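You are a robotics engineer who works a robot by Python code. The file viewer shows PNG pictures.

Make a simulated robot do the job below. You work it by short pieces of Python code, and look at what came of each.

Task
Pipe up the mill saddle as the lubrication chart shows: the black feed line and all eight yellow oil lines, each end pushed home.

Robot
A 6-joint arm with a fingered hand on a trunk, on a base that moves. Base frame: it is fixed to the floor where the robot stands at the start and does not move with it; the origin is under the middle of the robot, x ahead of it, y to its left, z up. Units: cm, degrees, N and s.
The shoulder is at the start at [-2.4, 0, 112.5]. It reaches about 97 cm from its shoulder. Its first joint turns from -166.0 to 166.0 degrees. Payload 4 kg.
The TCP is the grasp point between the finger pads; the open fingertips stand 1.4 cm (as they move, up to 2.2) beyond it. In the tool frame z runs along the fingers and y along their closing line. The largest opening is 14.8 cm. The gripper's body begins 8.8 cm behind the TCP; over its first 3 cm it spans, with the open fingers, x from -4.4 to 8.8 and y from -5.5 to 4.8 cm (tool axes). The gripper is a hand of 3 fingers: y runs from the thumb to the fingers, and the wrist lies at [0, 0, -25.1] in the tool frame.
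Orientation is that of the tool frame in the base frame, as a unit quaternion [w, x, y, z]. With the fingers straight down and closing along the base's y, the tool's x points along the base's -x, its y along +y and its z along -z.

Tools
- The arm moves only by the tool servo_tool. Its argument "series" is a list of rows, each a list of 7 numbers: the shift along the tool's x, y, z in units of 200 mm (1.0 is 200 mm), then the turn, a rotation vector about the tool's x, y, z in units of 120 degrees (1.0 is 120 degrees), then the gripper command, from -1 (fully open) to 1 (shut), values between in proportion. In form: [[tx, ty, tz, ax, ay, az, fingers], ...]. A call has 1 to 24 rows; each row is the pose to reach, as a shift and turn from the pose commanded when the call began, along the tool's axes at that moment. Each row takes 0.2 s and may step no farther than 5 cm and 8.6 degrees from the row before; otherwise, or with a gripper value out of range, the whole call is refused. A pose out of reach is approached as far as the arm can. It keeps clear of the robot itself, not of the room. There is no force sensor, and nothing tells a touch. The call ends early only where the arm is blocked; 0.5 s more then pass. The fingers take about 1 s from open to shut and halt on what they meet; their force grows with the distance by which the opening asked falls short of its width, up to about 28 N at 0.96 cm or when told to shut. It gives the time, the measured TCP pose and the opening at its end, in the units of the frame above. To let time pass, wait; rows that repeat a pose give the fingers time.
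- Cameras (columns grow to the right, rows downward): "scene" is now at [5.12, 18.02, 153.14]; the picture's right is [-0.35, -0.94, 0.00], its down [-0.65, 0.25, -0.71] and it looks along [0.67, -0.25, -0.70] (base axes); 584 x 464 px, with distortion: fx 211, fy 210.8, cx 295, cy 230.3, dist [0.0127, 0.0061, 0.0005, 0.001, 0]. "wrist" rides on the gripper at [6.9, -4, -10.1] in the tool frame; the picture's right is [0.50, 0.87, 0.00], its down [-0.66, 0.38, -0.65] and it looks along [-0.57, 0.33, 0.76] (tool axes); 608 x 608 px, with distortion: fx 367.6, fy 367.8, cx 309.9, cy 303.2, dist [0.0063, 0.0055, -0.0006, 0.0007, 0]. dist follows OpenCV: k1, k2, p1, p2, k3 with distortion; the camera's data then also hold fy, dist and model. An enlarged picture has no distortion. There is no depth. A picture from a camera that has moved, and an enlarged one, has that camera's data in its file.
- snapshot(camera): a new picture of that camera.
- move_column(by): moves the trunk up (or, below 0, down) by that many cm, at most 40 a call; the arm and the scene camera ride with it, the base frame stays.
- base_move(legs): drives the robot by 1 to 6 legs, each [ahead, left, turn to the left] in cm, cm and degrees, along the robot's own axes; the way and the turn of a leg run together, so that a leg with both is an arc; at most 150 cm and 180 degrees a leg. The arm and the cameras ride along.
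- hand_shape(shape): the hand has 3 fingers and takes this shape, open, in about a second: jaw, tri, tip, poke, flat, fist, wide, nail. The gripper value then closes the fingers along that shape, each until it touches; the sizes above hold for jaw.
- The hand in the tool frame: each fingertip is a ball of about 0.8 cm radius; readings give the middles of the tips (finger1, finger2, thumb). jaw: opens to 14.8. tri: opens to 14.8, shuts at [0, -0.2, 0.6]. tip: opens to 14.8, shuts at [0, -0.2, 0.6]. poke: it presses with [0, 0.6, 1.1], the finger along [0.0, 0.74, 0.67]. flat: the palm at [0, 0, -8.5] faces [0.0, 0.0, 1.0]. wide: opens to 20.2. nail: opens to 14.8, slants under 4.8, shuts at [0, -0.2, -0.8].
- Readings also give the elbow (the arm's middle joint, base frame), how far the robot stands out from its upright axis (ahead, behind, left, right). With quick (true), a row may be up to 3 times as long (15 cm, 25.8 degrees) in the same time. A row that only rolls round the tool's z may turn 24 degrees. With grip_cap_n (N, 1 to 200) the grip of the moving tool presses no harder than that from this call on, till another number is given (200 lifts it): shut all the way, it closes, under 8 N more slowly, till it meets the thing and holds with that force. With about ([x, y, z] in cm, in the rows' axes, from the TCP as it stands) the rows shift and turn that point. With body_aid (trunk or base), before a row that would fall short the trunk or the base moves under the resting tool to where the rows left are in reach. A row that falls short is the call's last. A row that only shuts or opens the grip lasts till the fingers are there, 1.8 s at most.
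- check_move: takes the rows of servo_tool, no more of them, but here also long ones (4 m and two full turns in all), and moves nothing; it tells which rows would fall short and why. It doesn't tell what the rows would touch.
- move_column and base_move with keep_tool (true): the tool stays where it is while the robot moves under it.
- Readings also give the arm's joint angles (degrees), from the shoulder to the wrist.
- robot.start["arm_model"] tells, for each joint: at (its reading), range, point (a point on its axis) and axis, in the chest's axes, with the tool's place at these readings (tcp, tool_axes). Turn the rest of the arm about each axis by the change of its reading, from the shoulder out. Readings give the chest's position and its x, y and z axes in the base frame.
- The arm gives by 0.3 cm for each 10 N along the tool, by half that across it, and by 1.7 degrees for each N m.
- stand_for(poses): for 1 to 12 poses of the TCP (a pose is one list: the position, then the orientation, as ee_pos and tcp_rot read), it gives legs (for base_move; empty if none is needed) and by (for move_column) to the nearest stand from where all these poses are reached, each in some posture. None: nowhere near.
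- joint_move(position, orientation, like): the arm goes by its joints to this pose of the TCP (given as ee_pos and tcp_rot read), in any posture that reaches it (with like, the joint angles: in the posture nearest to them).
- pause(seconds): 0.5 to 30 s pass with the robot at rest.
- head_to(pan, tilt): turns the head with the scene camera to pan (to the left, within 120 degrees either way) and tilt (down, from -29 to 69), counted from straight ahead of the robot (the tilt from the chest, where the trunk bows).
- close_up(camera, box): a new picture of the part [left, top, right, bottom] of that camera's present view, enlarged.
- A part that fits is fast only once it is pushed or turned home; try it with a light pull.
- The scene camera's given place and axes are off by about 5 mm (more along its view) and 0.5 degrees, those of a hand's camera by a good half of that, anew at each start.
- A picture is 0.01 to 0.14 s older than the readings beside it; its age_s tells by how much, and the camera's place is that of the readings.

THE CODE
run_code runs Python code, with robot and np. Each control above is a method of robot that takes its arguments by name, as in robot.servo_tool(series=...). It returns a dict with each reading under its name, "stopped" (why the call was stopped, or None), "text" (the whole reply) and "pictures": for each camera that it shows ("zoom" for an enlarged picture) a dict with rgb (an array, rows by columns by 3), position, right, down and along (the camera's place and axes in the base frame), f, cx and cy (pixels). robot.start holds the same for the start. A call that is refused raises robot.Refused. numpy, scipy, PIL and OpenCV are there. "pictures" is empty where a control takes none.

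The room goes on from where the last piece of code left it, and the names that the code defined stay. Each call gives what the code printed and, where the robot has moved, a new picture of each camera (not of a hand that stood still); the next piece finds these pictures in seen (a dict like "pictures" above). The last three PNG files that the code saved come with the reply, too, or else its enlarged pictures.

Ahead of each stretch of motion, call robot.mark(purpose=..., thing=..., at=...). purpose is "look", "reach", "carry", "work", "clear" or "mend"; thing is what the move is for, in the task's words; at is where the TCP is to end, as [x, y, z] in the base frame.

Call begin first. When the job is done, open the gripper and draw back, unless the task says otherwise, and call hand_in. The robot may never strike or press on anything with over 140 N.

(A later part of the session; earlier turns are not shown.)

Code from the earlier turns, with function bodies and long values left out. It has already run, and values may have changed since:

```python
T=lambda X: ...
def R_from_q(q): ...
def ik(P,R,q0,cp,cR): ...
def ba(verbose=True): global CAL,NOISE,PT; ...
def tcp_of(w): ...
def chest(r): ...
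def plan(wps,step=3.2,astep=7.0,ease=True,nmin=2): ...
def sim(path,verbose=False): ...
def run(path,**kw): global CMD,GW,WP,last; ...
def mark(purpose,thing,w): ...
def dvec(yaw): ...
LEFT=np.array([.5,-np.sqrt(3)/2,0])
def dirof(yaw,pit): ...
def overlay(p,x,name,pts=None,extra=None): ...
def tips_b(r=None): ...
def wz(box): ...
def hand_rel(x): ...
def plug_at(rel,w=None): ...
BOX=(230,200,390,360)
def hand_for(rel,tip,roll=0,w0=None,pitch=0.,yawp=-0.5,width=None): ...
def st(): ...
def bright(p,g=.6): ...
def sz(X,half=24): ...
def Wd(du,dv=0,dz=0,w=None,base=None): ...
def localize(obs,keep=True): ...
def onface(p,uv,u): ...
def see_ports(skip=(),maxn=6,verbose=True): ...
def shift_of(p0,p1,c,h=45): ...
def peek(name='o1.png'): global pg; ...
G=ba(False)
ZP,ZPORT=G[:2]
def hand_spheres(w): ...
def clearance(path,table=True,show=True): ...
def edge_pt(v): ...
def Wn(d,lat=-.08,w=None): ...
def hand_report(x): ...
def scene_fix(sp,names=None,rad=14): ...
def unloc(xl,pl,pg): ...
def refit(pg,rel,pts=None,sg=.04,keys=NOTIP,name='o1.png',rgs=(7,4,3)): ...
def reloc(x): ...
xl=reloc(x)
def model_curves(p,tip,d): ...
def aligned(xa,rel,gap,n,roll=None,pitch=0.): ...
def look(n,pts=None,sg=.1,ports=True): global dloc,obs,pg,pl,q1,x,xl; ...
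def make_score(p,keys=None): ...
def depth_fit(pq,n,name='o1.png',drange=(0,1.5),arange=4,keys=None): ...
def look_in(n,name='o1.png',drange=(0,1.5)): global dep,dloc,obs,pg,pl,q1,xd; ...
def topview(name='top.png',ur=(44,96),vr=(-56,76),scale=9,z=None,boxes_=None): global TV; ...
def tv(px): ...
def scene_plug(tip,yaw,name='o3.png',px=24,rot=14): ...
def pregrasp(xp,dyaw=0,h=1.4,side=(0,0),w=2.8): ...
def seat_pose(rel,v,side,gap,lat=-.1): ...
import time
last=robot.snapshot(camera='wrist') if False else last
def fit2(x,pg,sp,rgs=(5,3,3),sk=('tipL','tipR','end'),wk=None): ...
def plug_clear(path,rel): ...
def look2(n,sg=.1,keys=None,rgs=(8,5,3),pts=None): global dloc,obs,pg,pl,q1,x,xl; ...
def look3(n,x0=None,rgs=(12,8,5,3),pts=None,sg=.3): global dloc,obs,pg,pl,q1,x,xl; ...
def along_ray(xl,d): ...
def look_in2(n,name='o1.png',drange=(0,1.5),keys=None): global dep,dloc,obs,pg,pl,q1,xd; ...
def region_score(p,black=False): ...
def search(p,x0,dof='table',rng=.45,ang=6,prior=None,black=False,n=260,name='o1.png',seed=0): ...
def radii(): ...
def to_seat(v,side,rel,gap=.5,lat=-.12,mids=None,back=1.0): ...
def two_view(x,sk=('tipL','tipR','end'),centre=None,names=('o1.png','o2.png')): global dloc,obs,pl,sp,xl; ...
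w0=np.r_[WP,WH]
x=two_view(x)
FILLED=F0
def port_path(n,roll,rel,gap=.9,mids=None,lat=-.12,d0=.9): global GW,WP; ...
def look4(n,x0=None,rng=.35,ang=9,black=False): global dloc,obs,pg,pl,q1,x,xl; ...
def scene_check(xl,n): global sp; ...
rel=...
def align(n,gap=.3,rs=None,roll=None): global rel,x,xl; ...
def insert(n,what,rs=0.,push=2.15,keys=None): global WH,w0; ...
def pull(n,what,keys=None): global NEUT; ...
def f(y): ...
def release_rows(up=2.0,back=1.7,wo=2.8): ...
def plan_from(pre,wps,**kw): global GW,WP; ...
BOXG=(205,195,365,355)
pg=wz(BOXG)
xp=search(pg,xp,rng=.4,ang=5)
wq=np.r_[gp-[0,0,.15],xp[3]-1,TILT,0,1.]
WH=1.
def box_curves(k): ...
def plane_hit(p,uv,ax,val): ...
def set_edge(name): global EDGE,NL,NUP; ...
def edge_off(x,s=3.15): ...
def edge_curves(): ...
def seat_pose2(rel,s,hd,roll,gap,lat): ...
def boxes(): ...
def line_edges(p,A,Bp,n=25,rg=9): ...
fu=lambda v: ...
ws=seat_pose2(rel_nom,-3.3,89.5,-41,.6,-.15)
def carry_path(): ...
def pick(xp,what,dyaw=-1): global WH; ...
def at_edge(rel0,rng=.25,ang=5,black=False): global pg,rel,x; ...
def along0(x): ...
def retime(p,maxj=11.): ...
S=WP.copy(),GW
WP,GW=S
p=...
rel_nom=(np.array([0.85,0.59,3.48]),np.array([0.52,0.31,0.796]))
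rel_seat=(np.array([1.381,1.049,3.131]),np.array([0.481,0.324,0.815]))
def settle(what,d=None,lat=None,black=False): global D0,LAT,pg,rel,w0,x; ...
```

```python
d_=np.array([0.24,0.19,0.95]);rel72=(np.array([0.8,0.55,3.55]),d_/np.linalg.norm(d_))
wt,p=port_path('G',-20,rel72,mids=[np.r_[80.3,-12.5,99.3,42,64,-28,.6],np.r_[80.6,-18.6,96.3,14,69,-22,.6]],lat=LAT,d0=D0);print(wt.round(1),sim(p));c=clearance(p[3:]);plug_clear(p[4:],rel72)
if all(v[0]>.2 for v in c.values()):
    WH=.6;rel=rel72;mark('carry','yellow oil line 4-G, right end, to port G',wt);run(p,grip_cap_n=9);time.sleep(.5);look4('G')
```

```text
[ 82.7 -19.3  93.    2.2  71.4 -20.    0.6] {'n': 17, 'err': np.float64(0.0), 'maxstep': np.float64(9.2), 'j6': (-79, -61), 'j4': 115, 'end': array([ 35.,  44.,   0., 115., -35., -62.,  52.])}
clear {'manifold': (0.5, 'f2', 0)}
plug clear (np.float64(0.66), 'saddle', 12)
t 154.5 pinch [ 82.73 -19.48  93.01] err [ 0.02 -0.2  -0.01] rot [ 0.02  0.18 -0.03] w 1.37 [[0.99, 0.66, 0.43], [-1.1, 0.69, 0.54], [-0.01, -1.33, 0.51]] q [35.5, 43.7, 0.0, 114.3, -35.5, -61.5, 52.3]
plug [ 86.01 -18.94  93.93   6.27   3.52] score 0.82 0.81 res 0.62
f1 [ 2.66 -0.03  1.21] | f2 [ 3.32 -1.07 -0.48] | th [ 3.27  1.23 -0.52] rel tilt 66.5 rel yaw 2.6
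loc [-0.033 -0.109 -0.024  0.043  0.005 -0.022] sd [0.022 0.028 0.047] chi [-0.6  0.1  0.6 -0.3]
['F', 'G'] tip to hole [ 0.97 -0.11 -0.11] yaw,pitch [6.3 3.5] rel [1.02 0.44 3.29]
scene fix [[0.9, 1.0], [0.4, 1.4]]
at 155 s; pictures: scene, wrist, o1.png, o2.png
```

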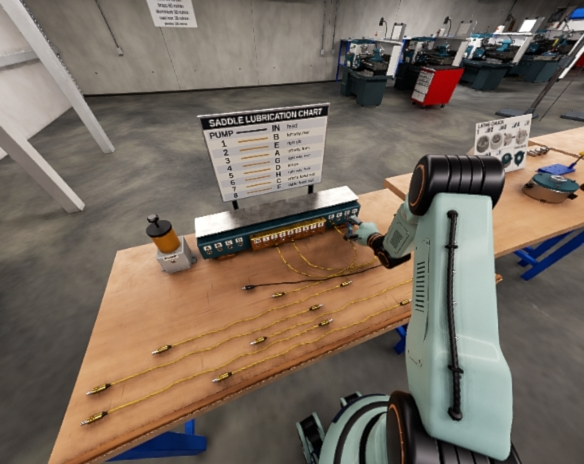

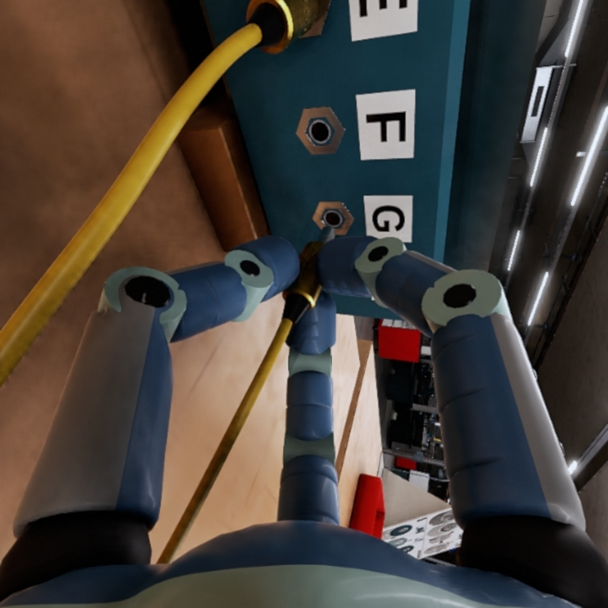

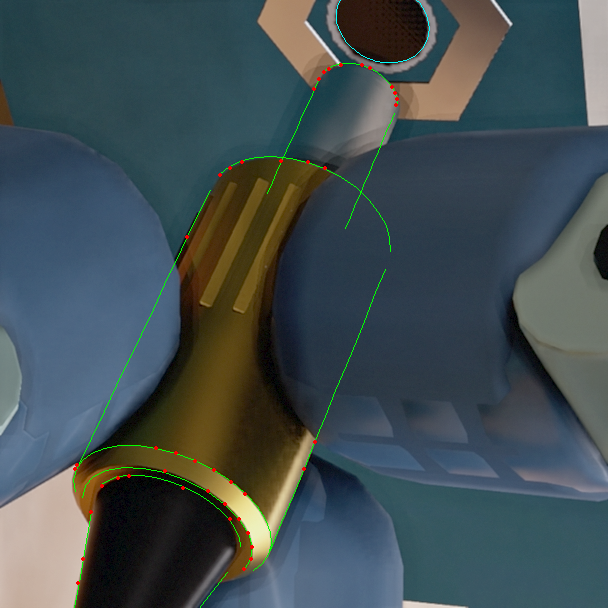

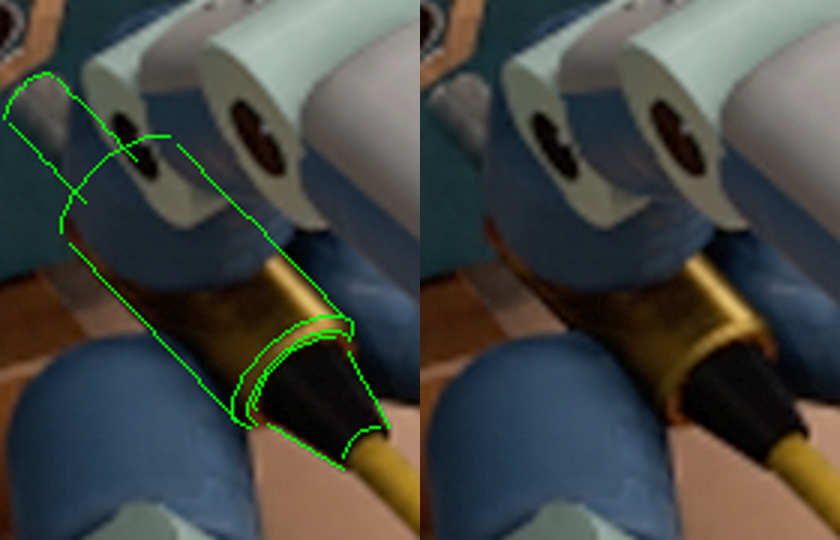

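```python
BOXT=[262,215,372,325]
align('G',rs=.04);look4('G',rng=.15,ang=3)
```

```text
[ 83.26 -18.98  93.12  -3.34  67.63 -20.     0.6 ]
clear {}
t 155.6 pinch [ 83.25 -18.92  93.07] err [-0.01  0.05 -0.04] rot [ 0.05 -0.03 -0.1 ] w 1.28 [[0.99, 0.66, 0.43], [-1.1, 0.69, 0.54], [-0.01, -1.33, 0.51]] q [31.0, 41.0, 0.0, 116.2, -24.0, -55.3, 49.4]
plug [ 86.6  -18.8   93.84  -1.83   1.27] score 1.11 1.09 res 0.53
f1 [ 2.62 -0.07  1.21] | f2 [ 3.27 -1.13 -0.48] | th [ 3.28  1.17 -0.52] rel tilt 65.9 rel yaw 1.1
loc [-0.071  0.006  0.004 -0.002 -0.021 -0.009] sd [0.021 0.034 0.065] chi [-0.2  0. ]
['F'] tip to hole [ 0.47 -0.16  0.02] yaw,pitch [-1.8  1.3] rel [1.05 0.51 3.24]
scene fix [[0.4, 0.8]]
at 156 s; pictures: scene, wrist, o1.png, o2.png
```

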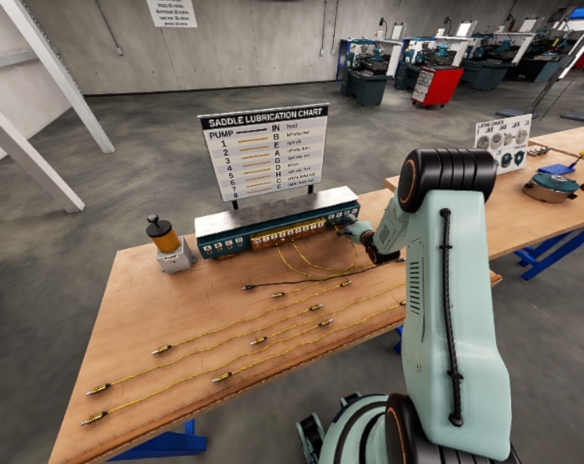

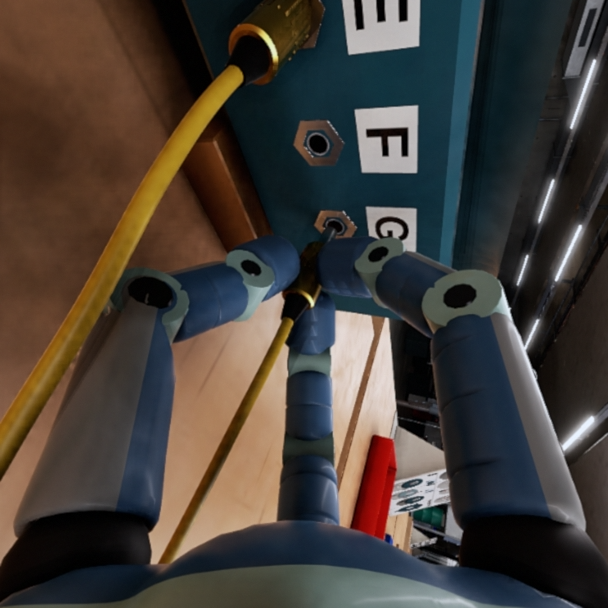

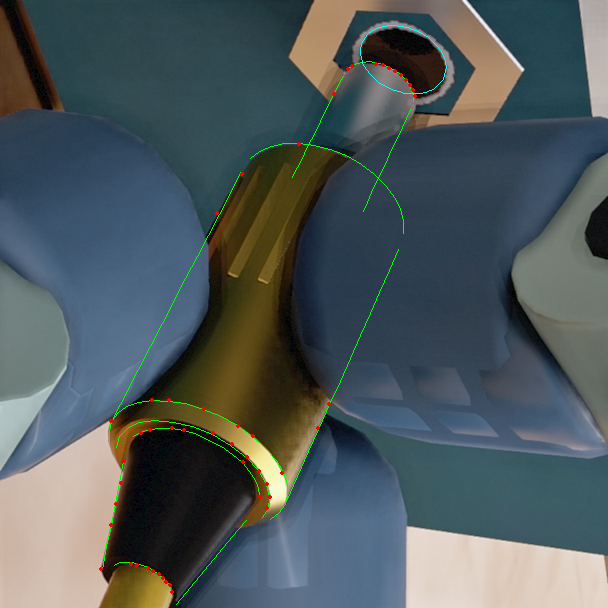

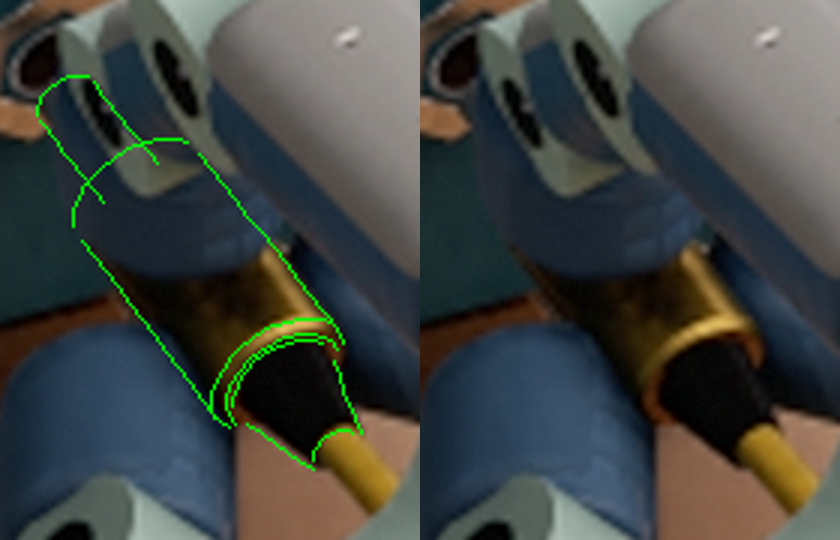

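```python
print((PT['G']-along_ray(xl,.15)[:3]).round(2))
ok=insert('G','yellow oil line 4-G, right end',rs=.15);print(ok)
```

```text
[ 0.38 -0.05  0.07]
t 156.9 pinch [ 84.1  -19.06  93.09] err [-0.14 -0.03 -0.09] rot [ 0.06  0.03 -0.23] w 1.38 [[0.99, 0.66, 0.43], [-1.05, 0.7, 0.55], [-0.04, -1.21, 0.51]] q [30.5, 41.2, 0.0, 114.8, -23.5, -54.1, 49.7]
loc [-0.055 -0.053 -0.022  0.017 -0.016 -0.006] sd [0.02  0.032 0.066] chi [-0.1 -0.1]
G depth 0.4 yaw,pitch [-1.5 -0.4] off [-0.   -0.02] score 0.59
f1 [2.64 0.02 1.2 ] | f2 [ 3.22 -1.02 -0.46] | th [ 3.23  1.14 -0.52] rel tilt 67.5 rel yaw 1.5
cam [76.67 -8.65 99.06]
t 158.3 pinch [ 84.85 -18.99  93.27] err [-0.94  0.03  0.09] rot [ 0.06  0.03 -0.23] w 1.52 [[0.81, 0.39, 0.2], [-0.98, 0.54, 0.39], [-0.04, -1.21, 0.51]] q [29.8, 41.6, 0.0, 113.2, -23.2, -52.8, 50.0]
loc [-0.039  0.03   0.009 -0.009 -0.011 -0.004] sd [0.02  0.03  0.066] chi [-0.1  0.1]
G depth 0.81 yaw,pitch [-2.1 -2.4] off [0.02 0.  ] score 0.49
f1 [2.7  0.1  1.12] | f2 [ 3.07 -0.91 -0.33] | th [ 2.92  1.07 -0.43] rel tilt 69.5 rel yaw 1.7
cam [77.33 -8.61 99.26]
NOT HOME
False
at 158 s; pictures: scene, wrist, o1.png, o2.png
```

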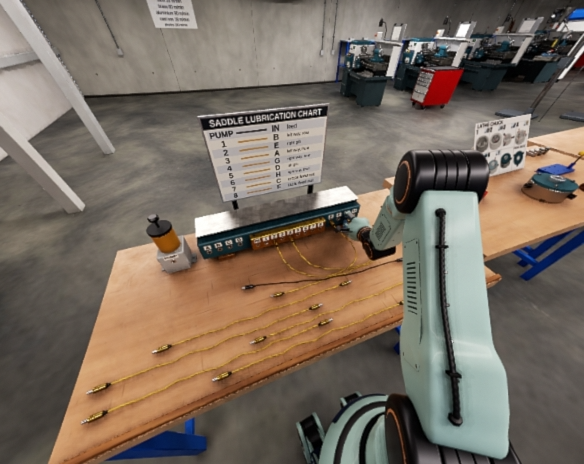

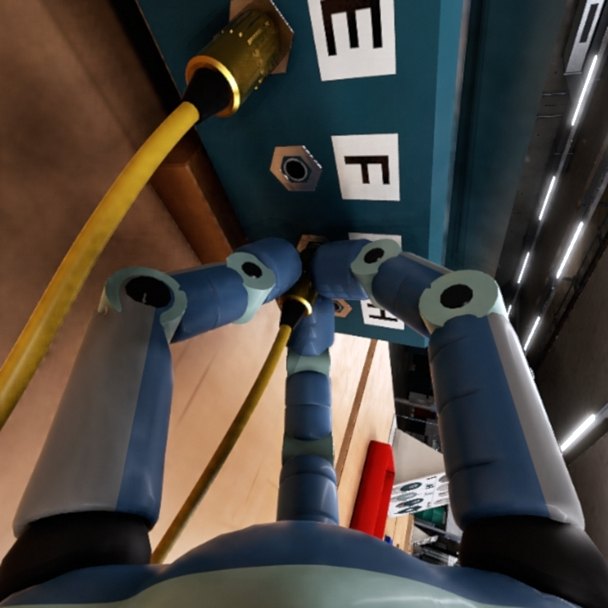

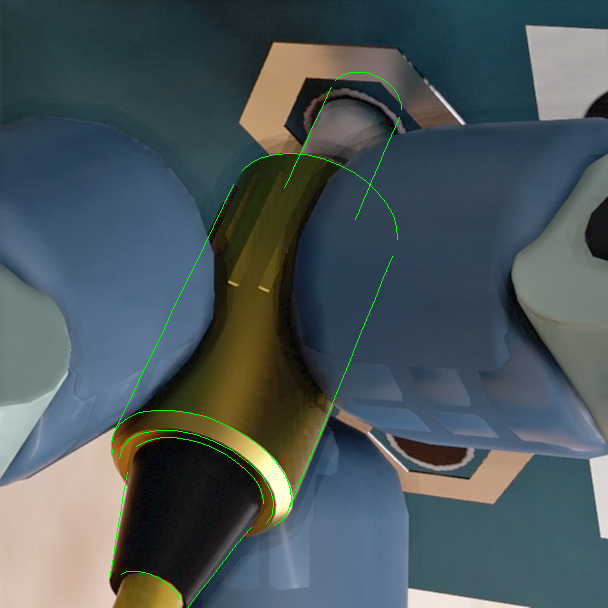

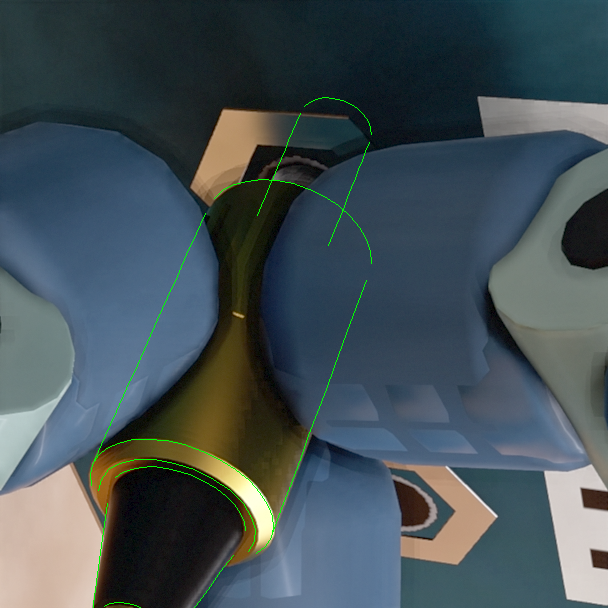

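```python
w0=Wd(0,-.12,-.2)
run([Wd(2.15,w=WH),Wd(2.35,w=WH)],grip_cap_n=22);time.sleep(.3);look_in2('G','o2.png',(.6,1.5))
```

```text
t 159.0 pinch [ 85.33 -19.08  93.25] err [-0.66  0.06  0.26] rot [-0.05 -0.35 -0.21] w 1.52 [[0.81, 0.39, 0.2], [-0.98, 0.54, 0.39], [-0.04, -1.19, 0.46]] q [29.7, 42.0, 0.0, 112.5, -23.1, -52.9, 50.1]
loc [-0.035  0.001 -0.002 -0.    -0.01  -0.003] sd [0.02  0.029 0.067] chi [-0.1  0. ]
G depth 1.26 yaw,pitch [-2.3 -1.7] off [ 0.01 -0.01] score 0.43
f1 [2.65 0.06 1.13] | f2 [ 3.02 -0.96 -0.31] | th [ 2.93  1.01 -0.39] rel tilt 69.3 rel yaw 1.3
cam [77.83 -8.68 99.14]
at 159 s; pictures: scene, wrist, o2.png
```

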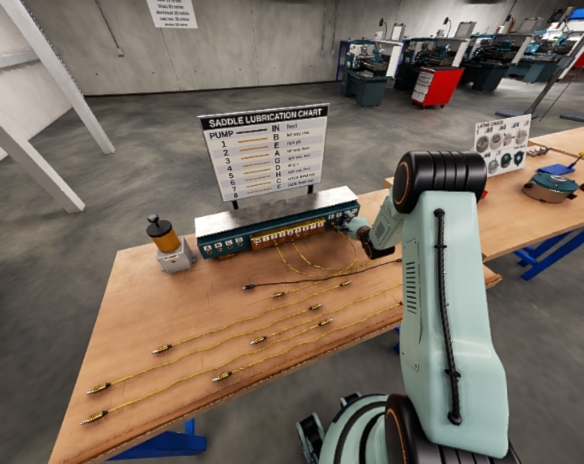

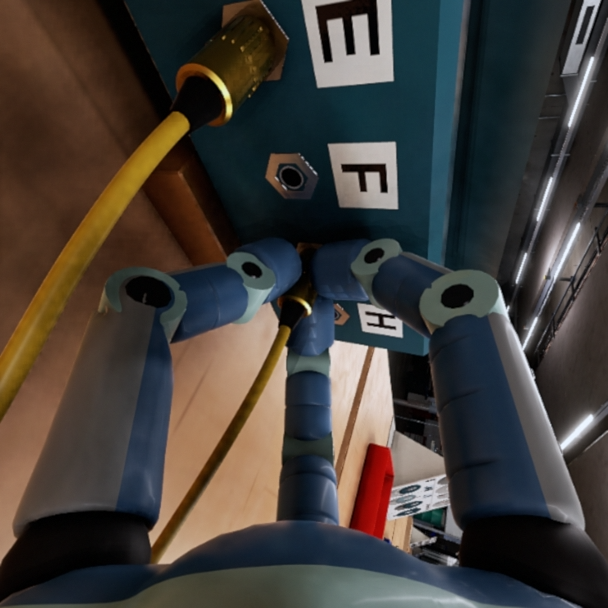

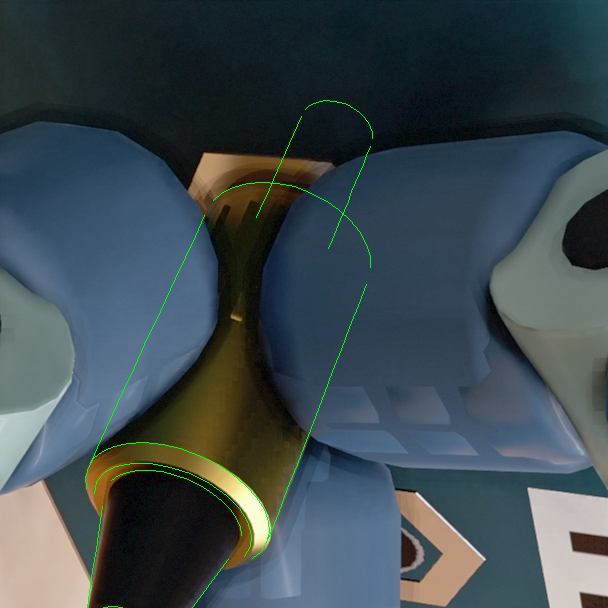

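```python
w0=Wd(0,.05,.17)
print(pull('G','yellow oil line 4-G, right end'))
```

```text
t 159.9 pinch [ 85.17 -19.11  93.21] err [ 0.24 -0.01  0.05] rot [-0.03 -0.28 -0.07] w 1.44 [[0.8, 0.51, 0.28], [-1.01, 0.74, 0.4], [0.0, -1.19, 0.54]] q [30.0, 41.8, 0.0, 113.1, -23.3, -53.3, 50.0]
loc [-0.035 -0.029 -0.012  0.009 -0.01  -0.003] sd [0.02  0.029 0.066] chi [-0.1 -0.1]
G depth 1.26 yaw,pitch [-1.6 -1.3] off [0.03 0.  ] score 0.51
f1 [ 2.68 -0.04  1.11] | f2 [ 3.13 -1.13 -0.29] | th [ 2.97  1.04 -0.43] rel tilt 68.7 rel yaw 1.7
cam [77.61 -8.68 99.08]
True
at 160 s; pictures: scene, wrist, o3.png
```

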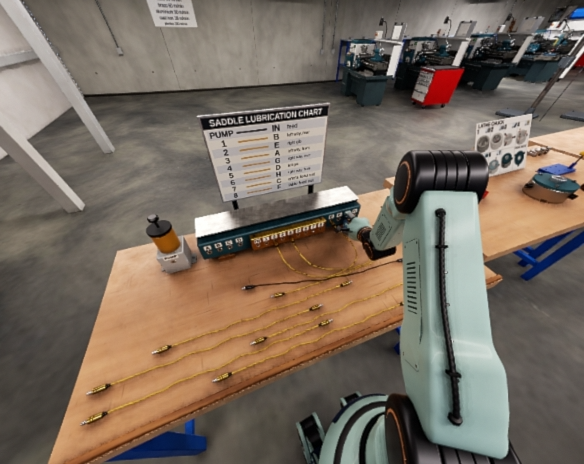

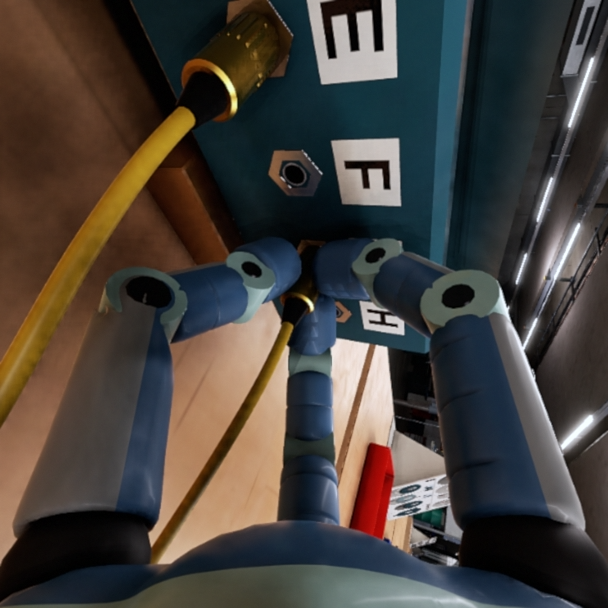

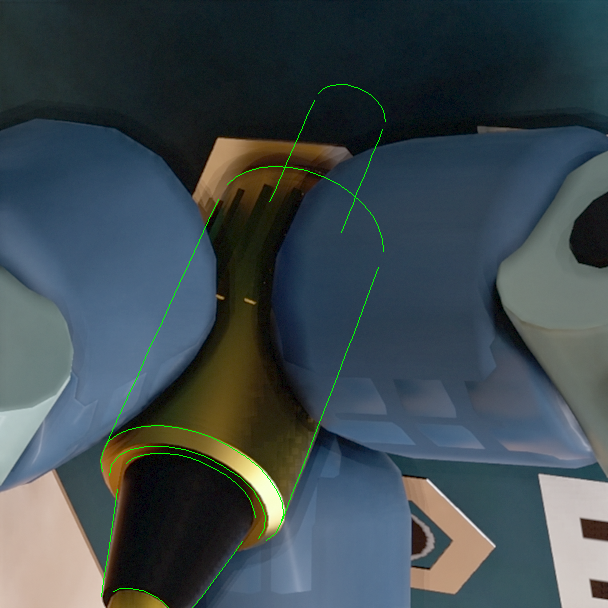

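```python
FILLED.add('G');topview()
```

```text
at 160 s; pictures: top.png
```

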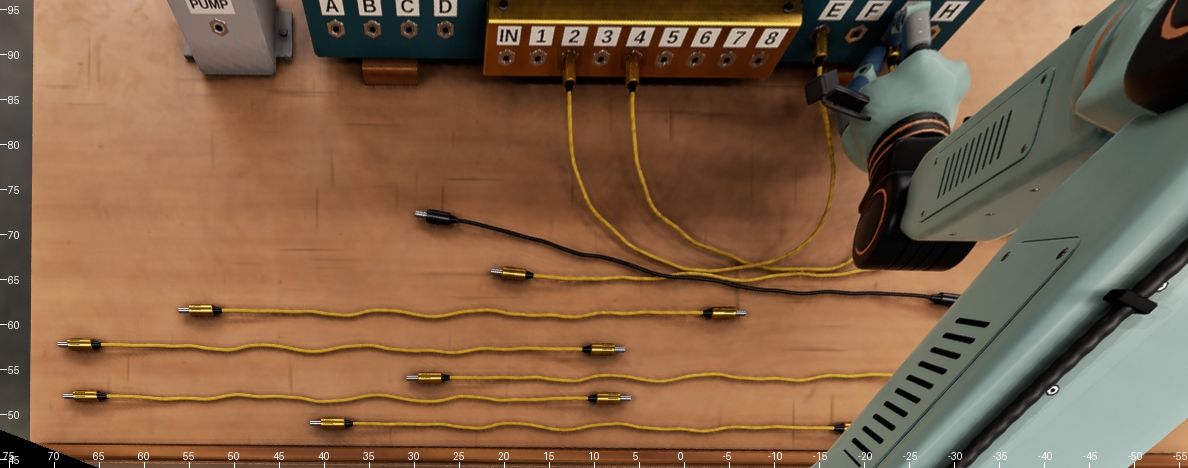

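```python
sp=scene_fix(sz(np.array([88,48,97.]),20));overlay(bright(sp,.7),None,'o1.png');overlay(bright(sp,.7),None,'o2.png',extra=box_curves('pump'))
sk=sz(np.array([72,27.5,ZP]),10);xk=search(sk,np.r_[72.3,29.9,ZP,80,0],black=True,name='o3.png')
```

```text
scene fix [[1.1, 0.3]]
plug [72.05 29.87 88.63 81.17  0.  ] score 0.58 0.58 res 0.59
at 160 s; pictures: o1.png, o2.png, o3.png
```

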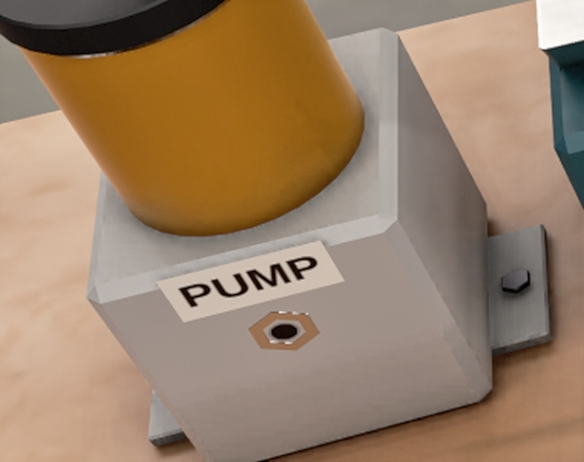

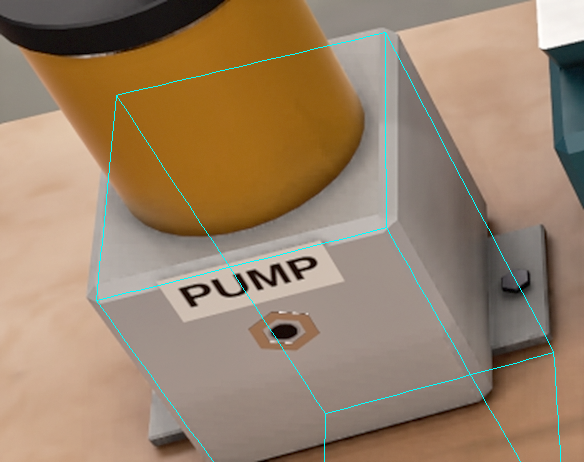

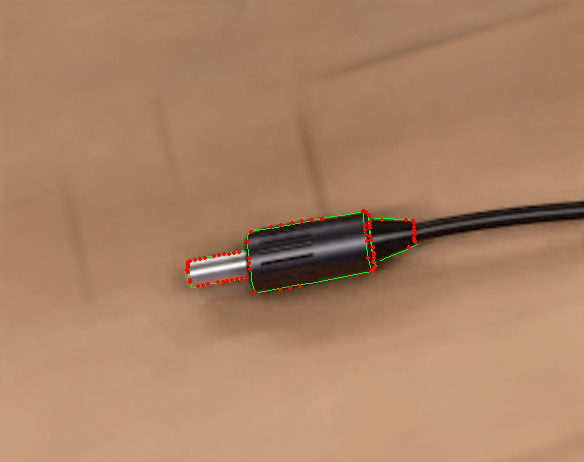

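```python
xp=xk.copy();pre,c=release_rows();wg=pregrasp(xp,dyaw=-1,h=1.4)
p=plan_from(pre,[c,np.r_[79.5,-13,98.7,12,60,-9,2.8],np.r_[74.5,8,97.5,48,56,0,2.8],np.r_[71.8,23.5,93,75,54,0,2.8],wg],step=4.2,astep=7.5)
print(sim(p));cl=clearance(p[3:])
mark('reach','black feed line, pump end',wg);run(p,grip_cap_n=5);time.sleep(.3)
pg=wz(BOXG);xs=xp.copy();xp=search(pg,xp,rng=.3,ang=4,black=True);print((xp-xs).round(2))
sp=scene_fix(sz(PT['G'],14));overlay(bright(sp,.7),None,'o2.png')
```

```text
{'n': 17, 'err': np.float64(0.0), 'maxstep': np.float64(13.6), 'j6': (-55, -44), 'j4': 124, 'end': array([  3.,  37.,   0., 114., -98., -55.,  86.])}
clear {'table': (1.03, 'f2', 13)}
t 163.8 pinch [71.73 26.46 90.15] err [ 0.19 -0.19  0.12] rot [-0.3  -0.19 -0.02] w 2.71 [[1.88, 1.1, 0.67], [-1.86, 1.1, 0.59], [0.05, -2.21, 0.58]] q [2.7, 36.6, 0.0, 114.4, -98.3, -54.4, 86.2]
plug [72.07 29.79 88.63 81.07  0.  ] score 0.51 0.51 res 0.7
[ 0.02 -0.08  0.   -0.1   0.  ]
scene fix []
at 164 s; pictures: scene, wrist, o1.png, o2.png
```

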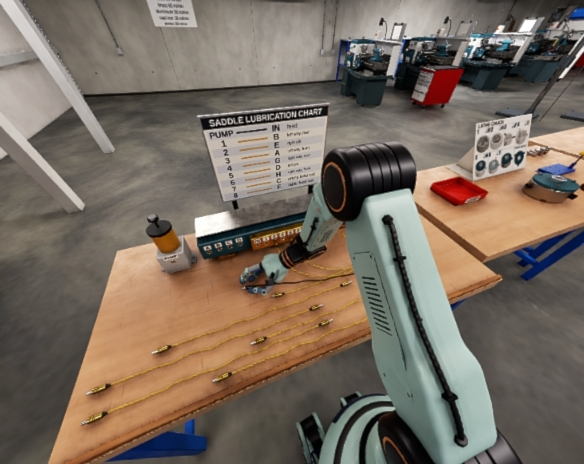

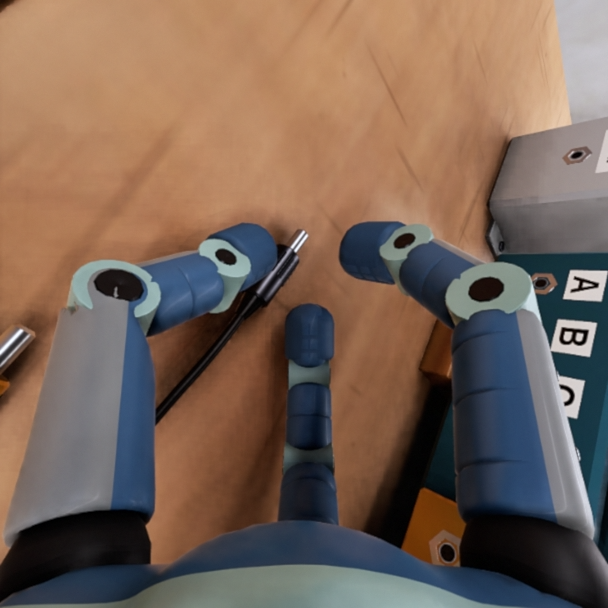

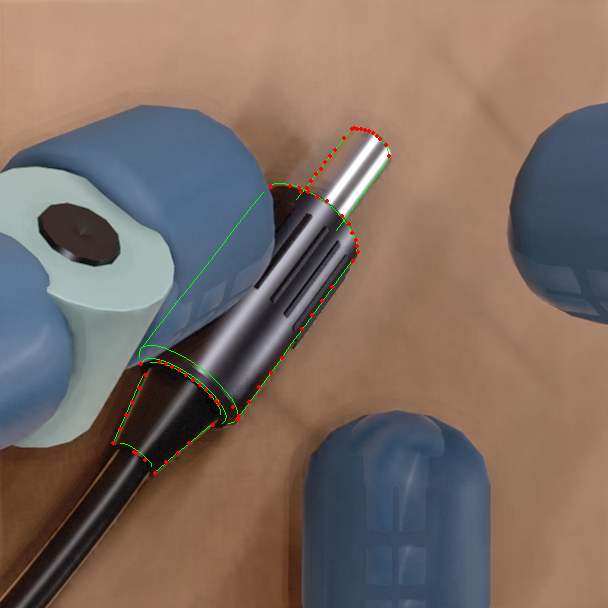

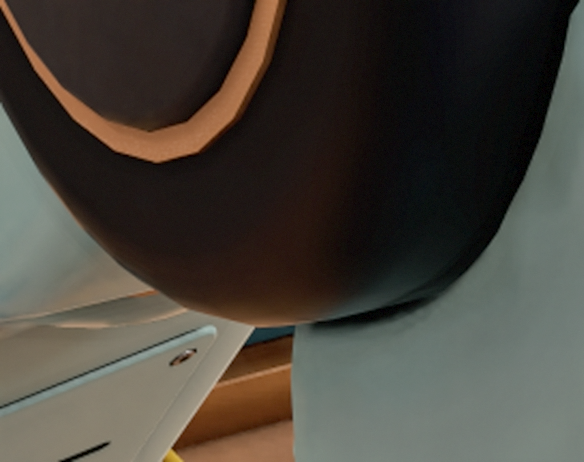

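```python
def to_seat(v,side,rel,gap=.3,lat=-.08,mids=None,back=.5):
    set_edge('man');ws=seat_pose2(rel,v,side*90-np.degrees(G[2]),-side*41,gap,lat);a=np.r_[WP,WH];dy=((ws[3]-a[3]+180)%360)-180;ws[3]=a[3]+dy
    m1=a.copy();m1[:3]+=[0,0,2.6];m1[:3]-=back*dvec(a[3]);m1[5]=-side*3;m1[3]+=dy*.1
    m3=ws.copy();m3[:3]+=[-2.2,0,1.3];m3[5]*=.9;m3[3]-=dy*.05
    if mids is None:
        m2=(m1+m3)/2;m2[2]=max(m2[2]+1.5,96.5);m2[0]=min(m2[0],78.);mids=[m2]
    p=plan([m1,*mids,m3,ws],step=2.5,astep=6.5);p=retime(p,13);p[:,6]=WH
    print(sim(p));c=clearance(p[2:]);plug_clear(p,rel)
    return ws,p,all(v[0]>.2 for v in c.values())
what='black feed line, pump end'
if pick(xp,what):
    ws,p,ok=to_seat(17.7,1,rel_nom)
    if ok: mark('carry',what,ws);run(p);time.sleep(.5);print(radii());at_edge(rel_nom,black=True)
```

```text
t 165.4 pinch [71.24 26.67 88.59] err [-0.2  -0.03  0.22] rot [ 0.01 -0.12 -0.03] w 2.01 [[0.87, 0.46, 0.29], [-1.2, 0.87, 0.34], [0.03, -1.29, 0.23]] q [2.7, 38.8, 0.0, 114.3, -96.8, -54.3, 83.8]
radii [0.98 1.48 1.29]
{'n': 11, 'err': np.float64(0.0), 'maxstep': np.float64(5.6), 'j6': (-61, -54), 'j4': 116, 'end': array([ 13.,  36.,   0., 102., -95., -61.,  52.])}
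clear {'manifold': (0.89, 'f2', 8)}
plug clear (np.float64(0.31), 'manifold', 10)
t 168.1 pinch [83.81 17.21 98.37] err [ 0.03 -0.15 -0.03] rot [ 0.11  0.06 -0.14] w 1.65 [[1.06, 0.57, 0.41], [-1.23, 0.8, 0.43], [-0.06, -1.28, 0.39]] q [12.8, 36.0, 0.0, 102.2, -94.4, -61.2, 51.6]
[1.2  1.47 1.28]
plug [83.99 20.64 98.3  89.81  0.44] score 0.32 0.31 res 0.63
loc [ 0.036 -0.019  0.084 -0.001 -0.01  -0.021] sd [0.026 0.019 0.034] chi [ 0.5 -0.2  0.   0.2 -0.4 -0.1 -0.2 -0.  -0.1  0.1  0.1 -0. ]
scene fix [[1.5, -0.0]]
ray shift 0.0 plug [84.04 20.71 98.31 90.58  0.85] res 0.67
f1 [2.24 0.12 1.94] | f2 [ 3.39 -1.23  0.47] | th [3.44 1.16 0.47] rel tilt 51.4 rel yaw -0.0
edge gap,lat (0.25, -0.0) (0.3, -0.01) (array([0.867, 0.611, 3.341]), array([0.54 , 0.313, 0.781]))
at 168 s; pictures: scene, wrist, o1.png, o2.png
```

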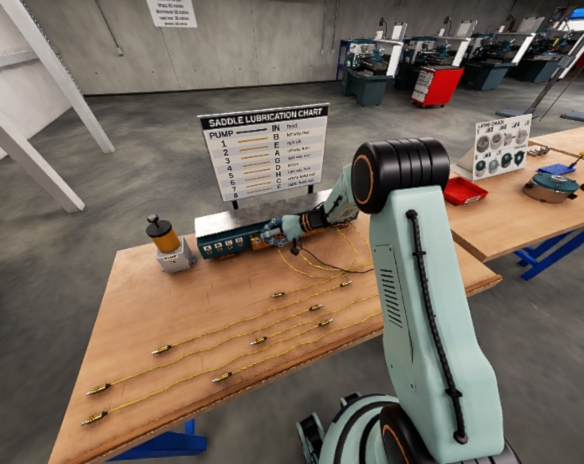

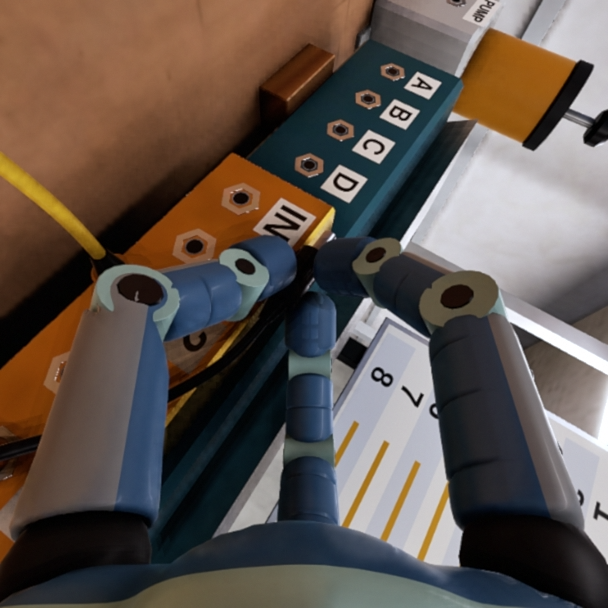

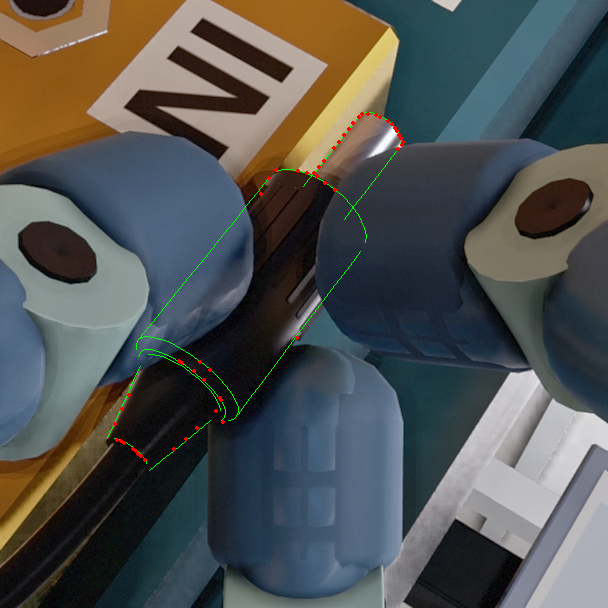

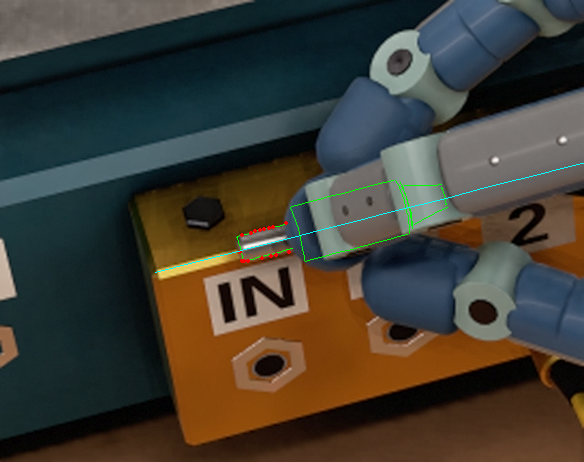

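```python
settle(what,black=True)
```

```text
gap 0.25 sag 0.47 press 1.27 lat -0.06
t 168.8 pinch [83.87 17.35 98.07] err [-0.19 -0.01  0.09] rot [ 0.11  0.06 -0.14] w 1.65 [[1.06, 0.57, 0.41], [-1.15, 0.89, 0.53], [-0.06, -1.28, 0.39]] q [12.6, 36.7, 0.0, 101.6, -94.3, -61.0, 51.5]
t 169.9 pinch [84.67 17.32 97.57] err [ 0.1  -0.03  0.17] rot [ 0.13  0.15 -0.08] w 1.73 [[1.44, 0.81, 0.54], [-1.23, 0.74, 0.52], [0.06, -1.5, 0.49]] q [12.6, 38.0, 0.0, 100.1, -94.3, -61.2, 51.8]
radii [1.65 1.44 1.5 ]
plug [84.3  20.88 98.09 89.87  0.86] score 0.39 0.39 res 0.59
loc [-0.026 -0.001  0.063 -0.057 -0.027  0.027] sd [0.024 0.018 0.034] chi [ 0.1 -0.2  0.  -0.1 -0.3 -0.1 -0.1 -0.   0.1  0.3  0.1  0.1]
scene fix [[1.6, -0.0]]
ray shift -0.12 plug [84.26 20.8  98.08 89.86  0.87] res 0.53
f1 [ 1.93 -0.    1.31] | f2 [ 3.38 -1.29 -0.52] | th [ 3.43  1.29 -0.51] rel tilt 51.8 rel yaw -0.6
(-0.03, -0.01) (-0.01, -0.0) (array([1.567, 0.958, 2.867]), array([0.53 , 0.317, 0.786]))
at 170 s; pictures: scene, wrist, o1.png, o2.png
```

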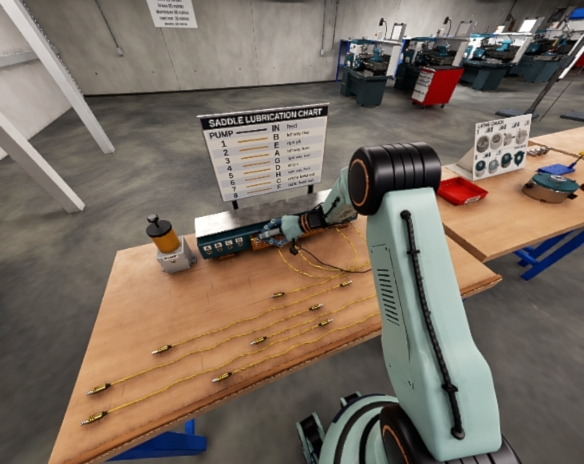

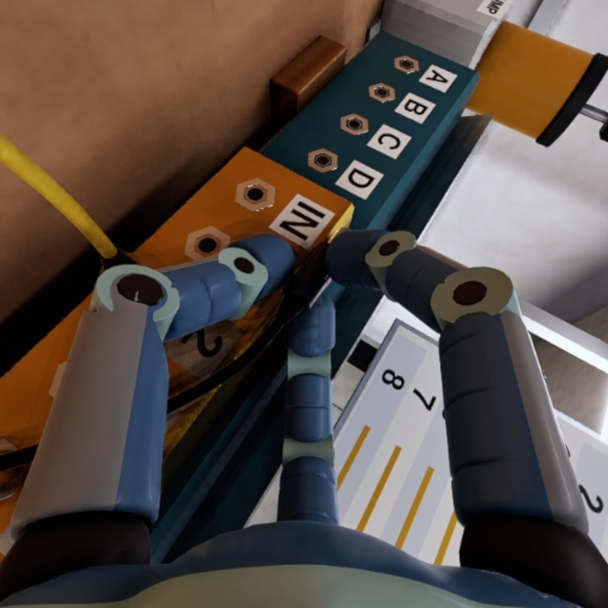

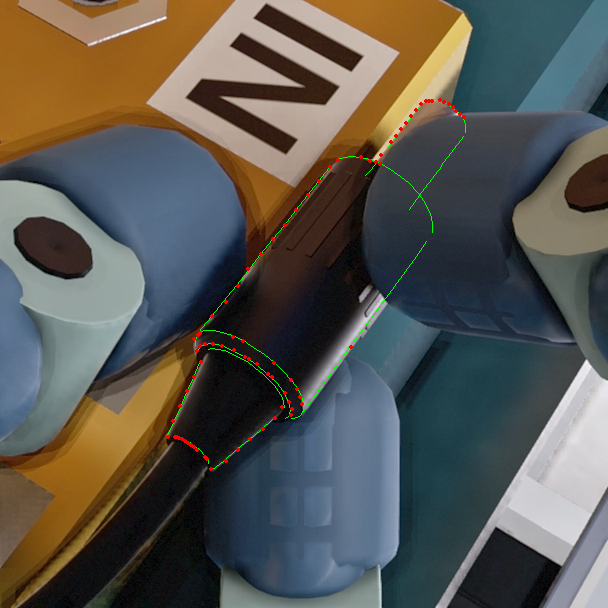

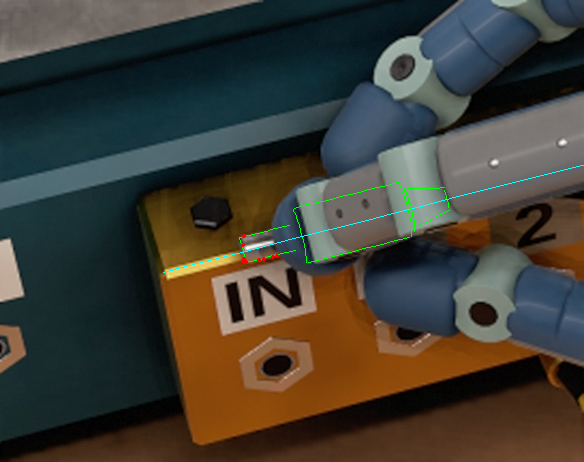

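```python
pre=np.array([Wn(D0,LAT,.6),Wn(D0-.08,LAT,.6),Wn(D0-.55,LAT,.6)])
wd=np.r_[77.,68,93.5,62,64,-8,.6]
p=plan_from(pre,[np.r_[80.8,19.5,99.,84,57,-36,.6],np.r_[76,32,97,80,59,-24,.6],np.r_[75.5,55,94.3,73,62,-12,.6],wd],step=3.4,astep=7);p[:,6]=.6
print(sim(p));cl=clearance(p[3:]);plug_clear(p[4:],rel72)
WH=.6;rel=rel72;mark('carry','black feed line: draw it clear of the yellow loops',wd);run(p,grip_cap_n=9);time.sleep(.5)
topview(ur=(50,96),vr=(-30,76),scale=10)
```

```text
{'n': 21, 'err': np.float64(0.0), 'maxstep': np.float64(7.4), 'j6': (-61, -26), 'j4': 118, 'end': array([-43.,  51.,   0.,  85., -26., -26.,  63.])}
clear {'manifold': (0.77, 'f2', 0)}
plug clear (np.float64(3.33), 'manifold', 0)
t 174.7 pinch [77.34 68.02 93.54] err [0.34 0.02 0.04] rot [0.15 0.17 0.12] w 1.41 [[1.03, 0.56, 0.52], [-1.02, 0.54, 0.42], [0.01, -1.21, 0.35]] q [-43.2, 51.0, 0.0, 84.6, -26.7, -26.1, 64.1]
at 175 s; pictures: scene, wrist, top.png
```

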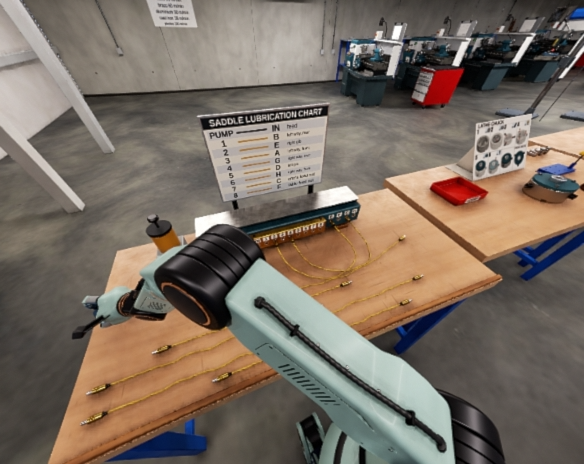

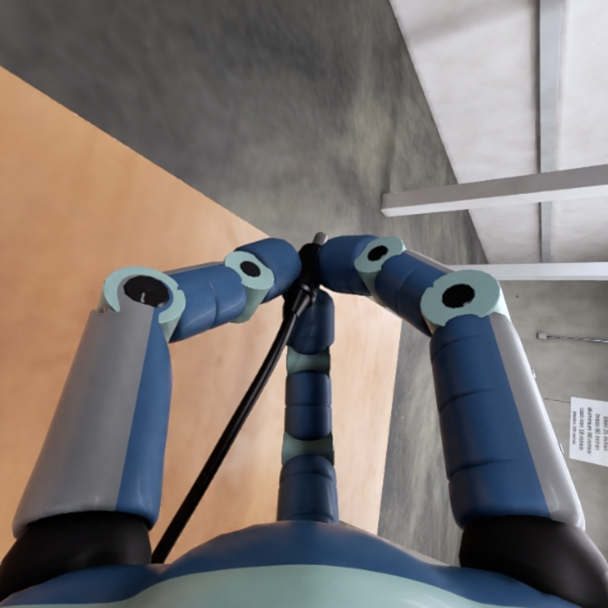

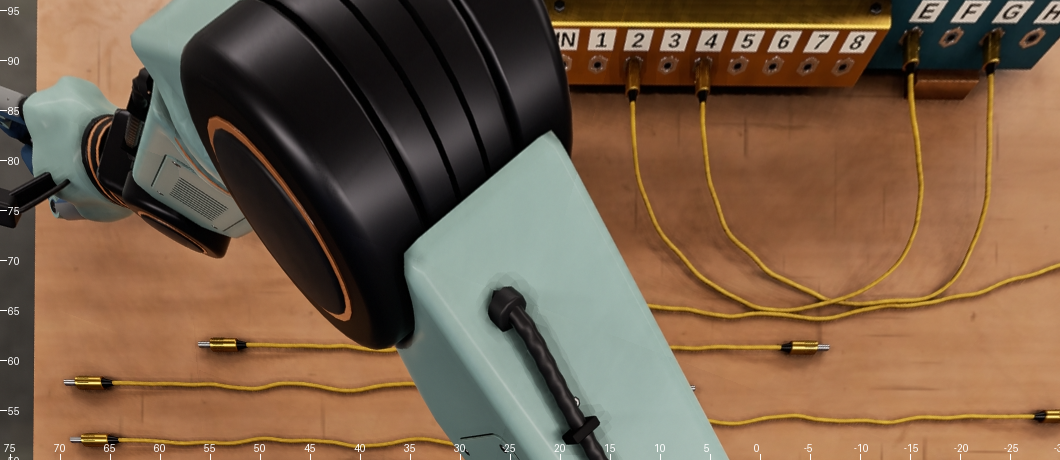

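```python
wt=hand_for(rel72,PT['P']-[.9,0,0],-5,width=.6);m3=wt.copy();m3[0]-=1.0;m3[1]+=.3;m3[3]+=3
p=plan([np.r_[78.5,60,93.4,36,68,-6,.6],np.r_[80.5,52.5,93.1,12,71,-5,.6],m3,wt],step=3.,astep=7);p=retime(p,13);p[:,6]=.6
print(sim(p));cl=clearance(p);plug_clear(p,rel72)
mark('carry','black feed line, to the pump port',wt);run(p);time.sleep(.5);look4('P',black=True)
```

```text
{'n': 11, 'err': np.float64(0.0), 'maxstep': np.float64(12.5), 'j6': (-58, -27), 'j4': 99, 'end': array([-48.,  52.,   0.,  93.,  58., -58.,  25.])}
clear {}
plug clear (np.float64(0.7), 'pump', 10)
t 177.6 pinch [83.   49.28 92.68] err [-0.35 -0.24 -0.26] rot [ 0.06  0.09 -0.03] w 1.47 [[1.08, 0.53, 0.51], [-0.85, 0.55, 0.4], [0.01, -1.21, 0.35]] q [-47.6, 52.2, 0.0, 93.0, 58.3, -58.0, 25.1]
plug [86.62 49.72 93.46  3.87  0.52] score 0.31 0.31 res 0.48
f1 [ 3.02 -0.06  1.23] | f2 [ 3.69 -1.03 -0.31] | th [ 3.72  0.93 -0.42] rel tilt 71.3 rel yaw 1.8
loc [ 0.005 -0.28  -0.065  0.11   0.004 -0.008] sd [0.025 0.029 0.068] chi [ 0.  -0.7]
['P'] tip to hole [ 0.87 -0.33  0.26] yaw,pitch [4.  0.6] rel [0.97 0.34 3.73]
scene fix []
at 178 s; pictures: scene, wrist, o1.png, o2.png
```

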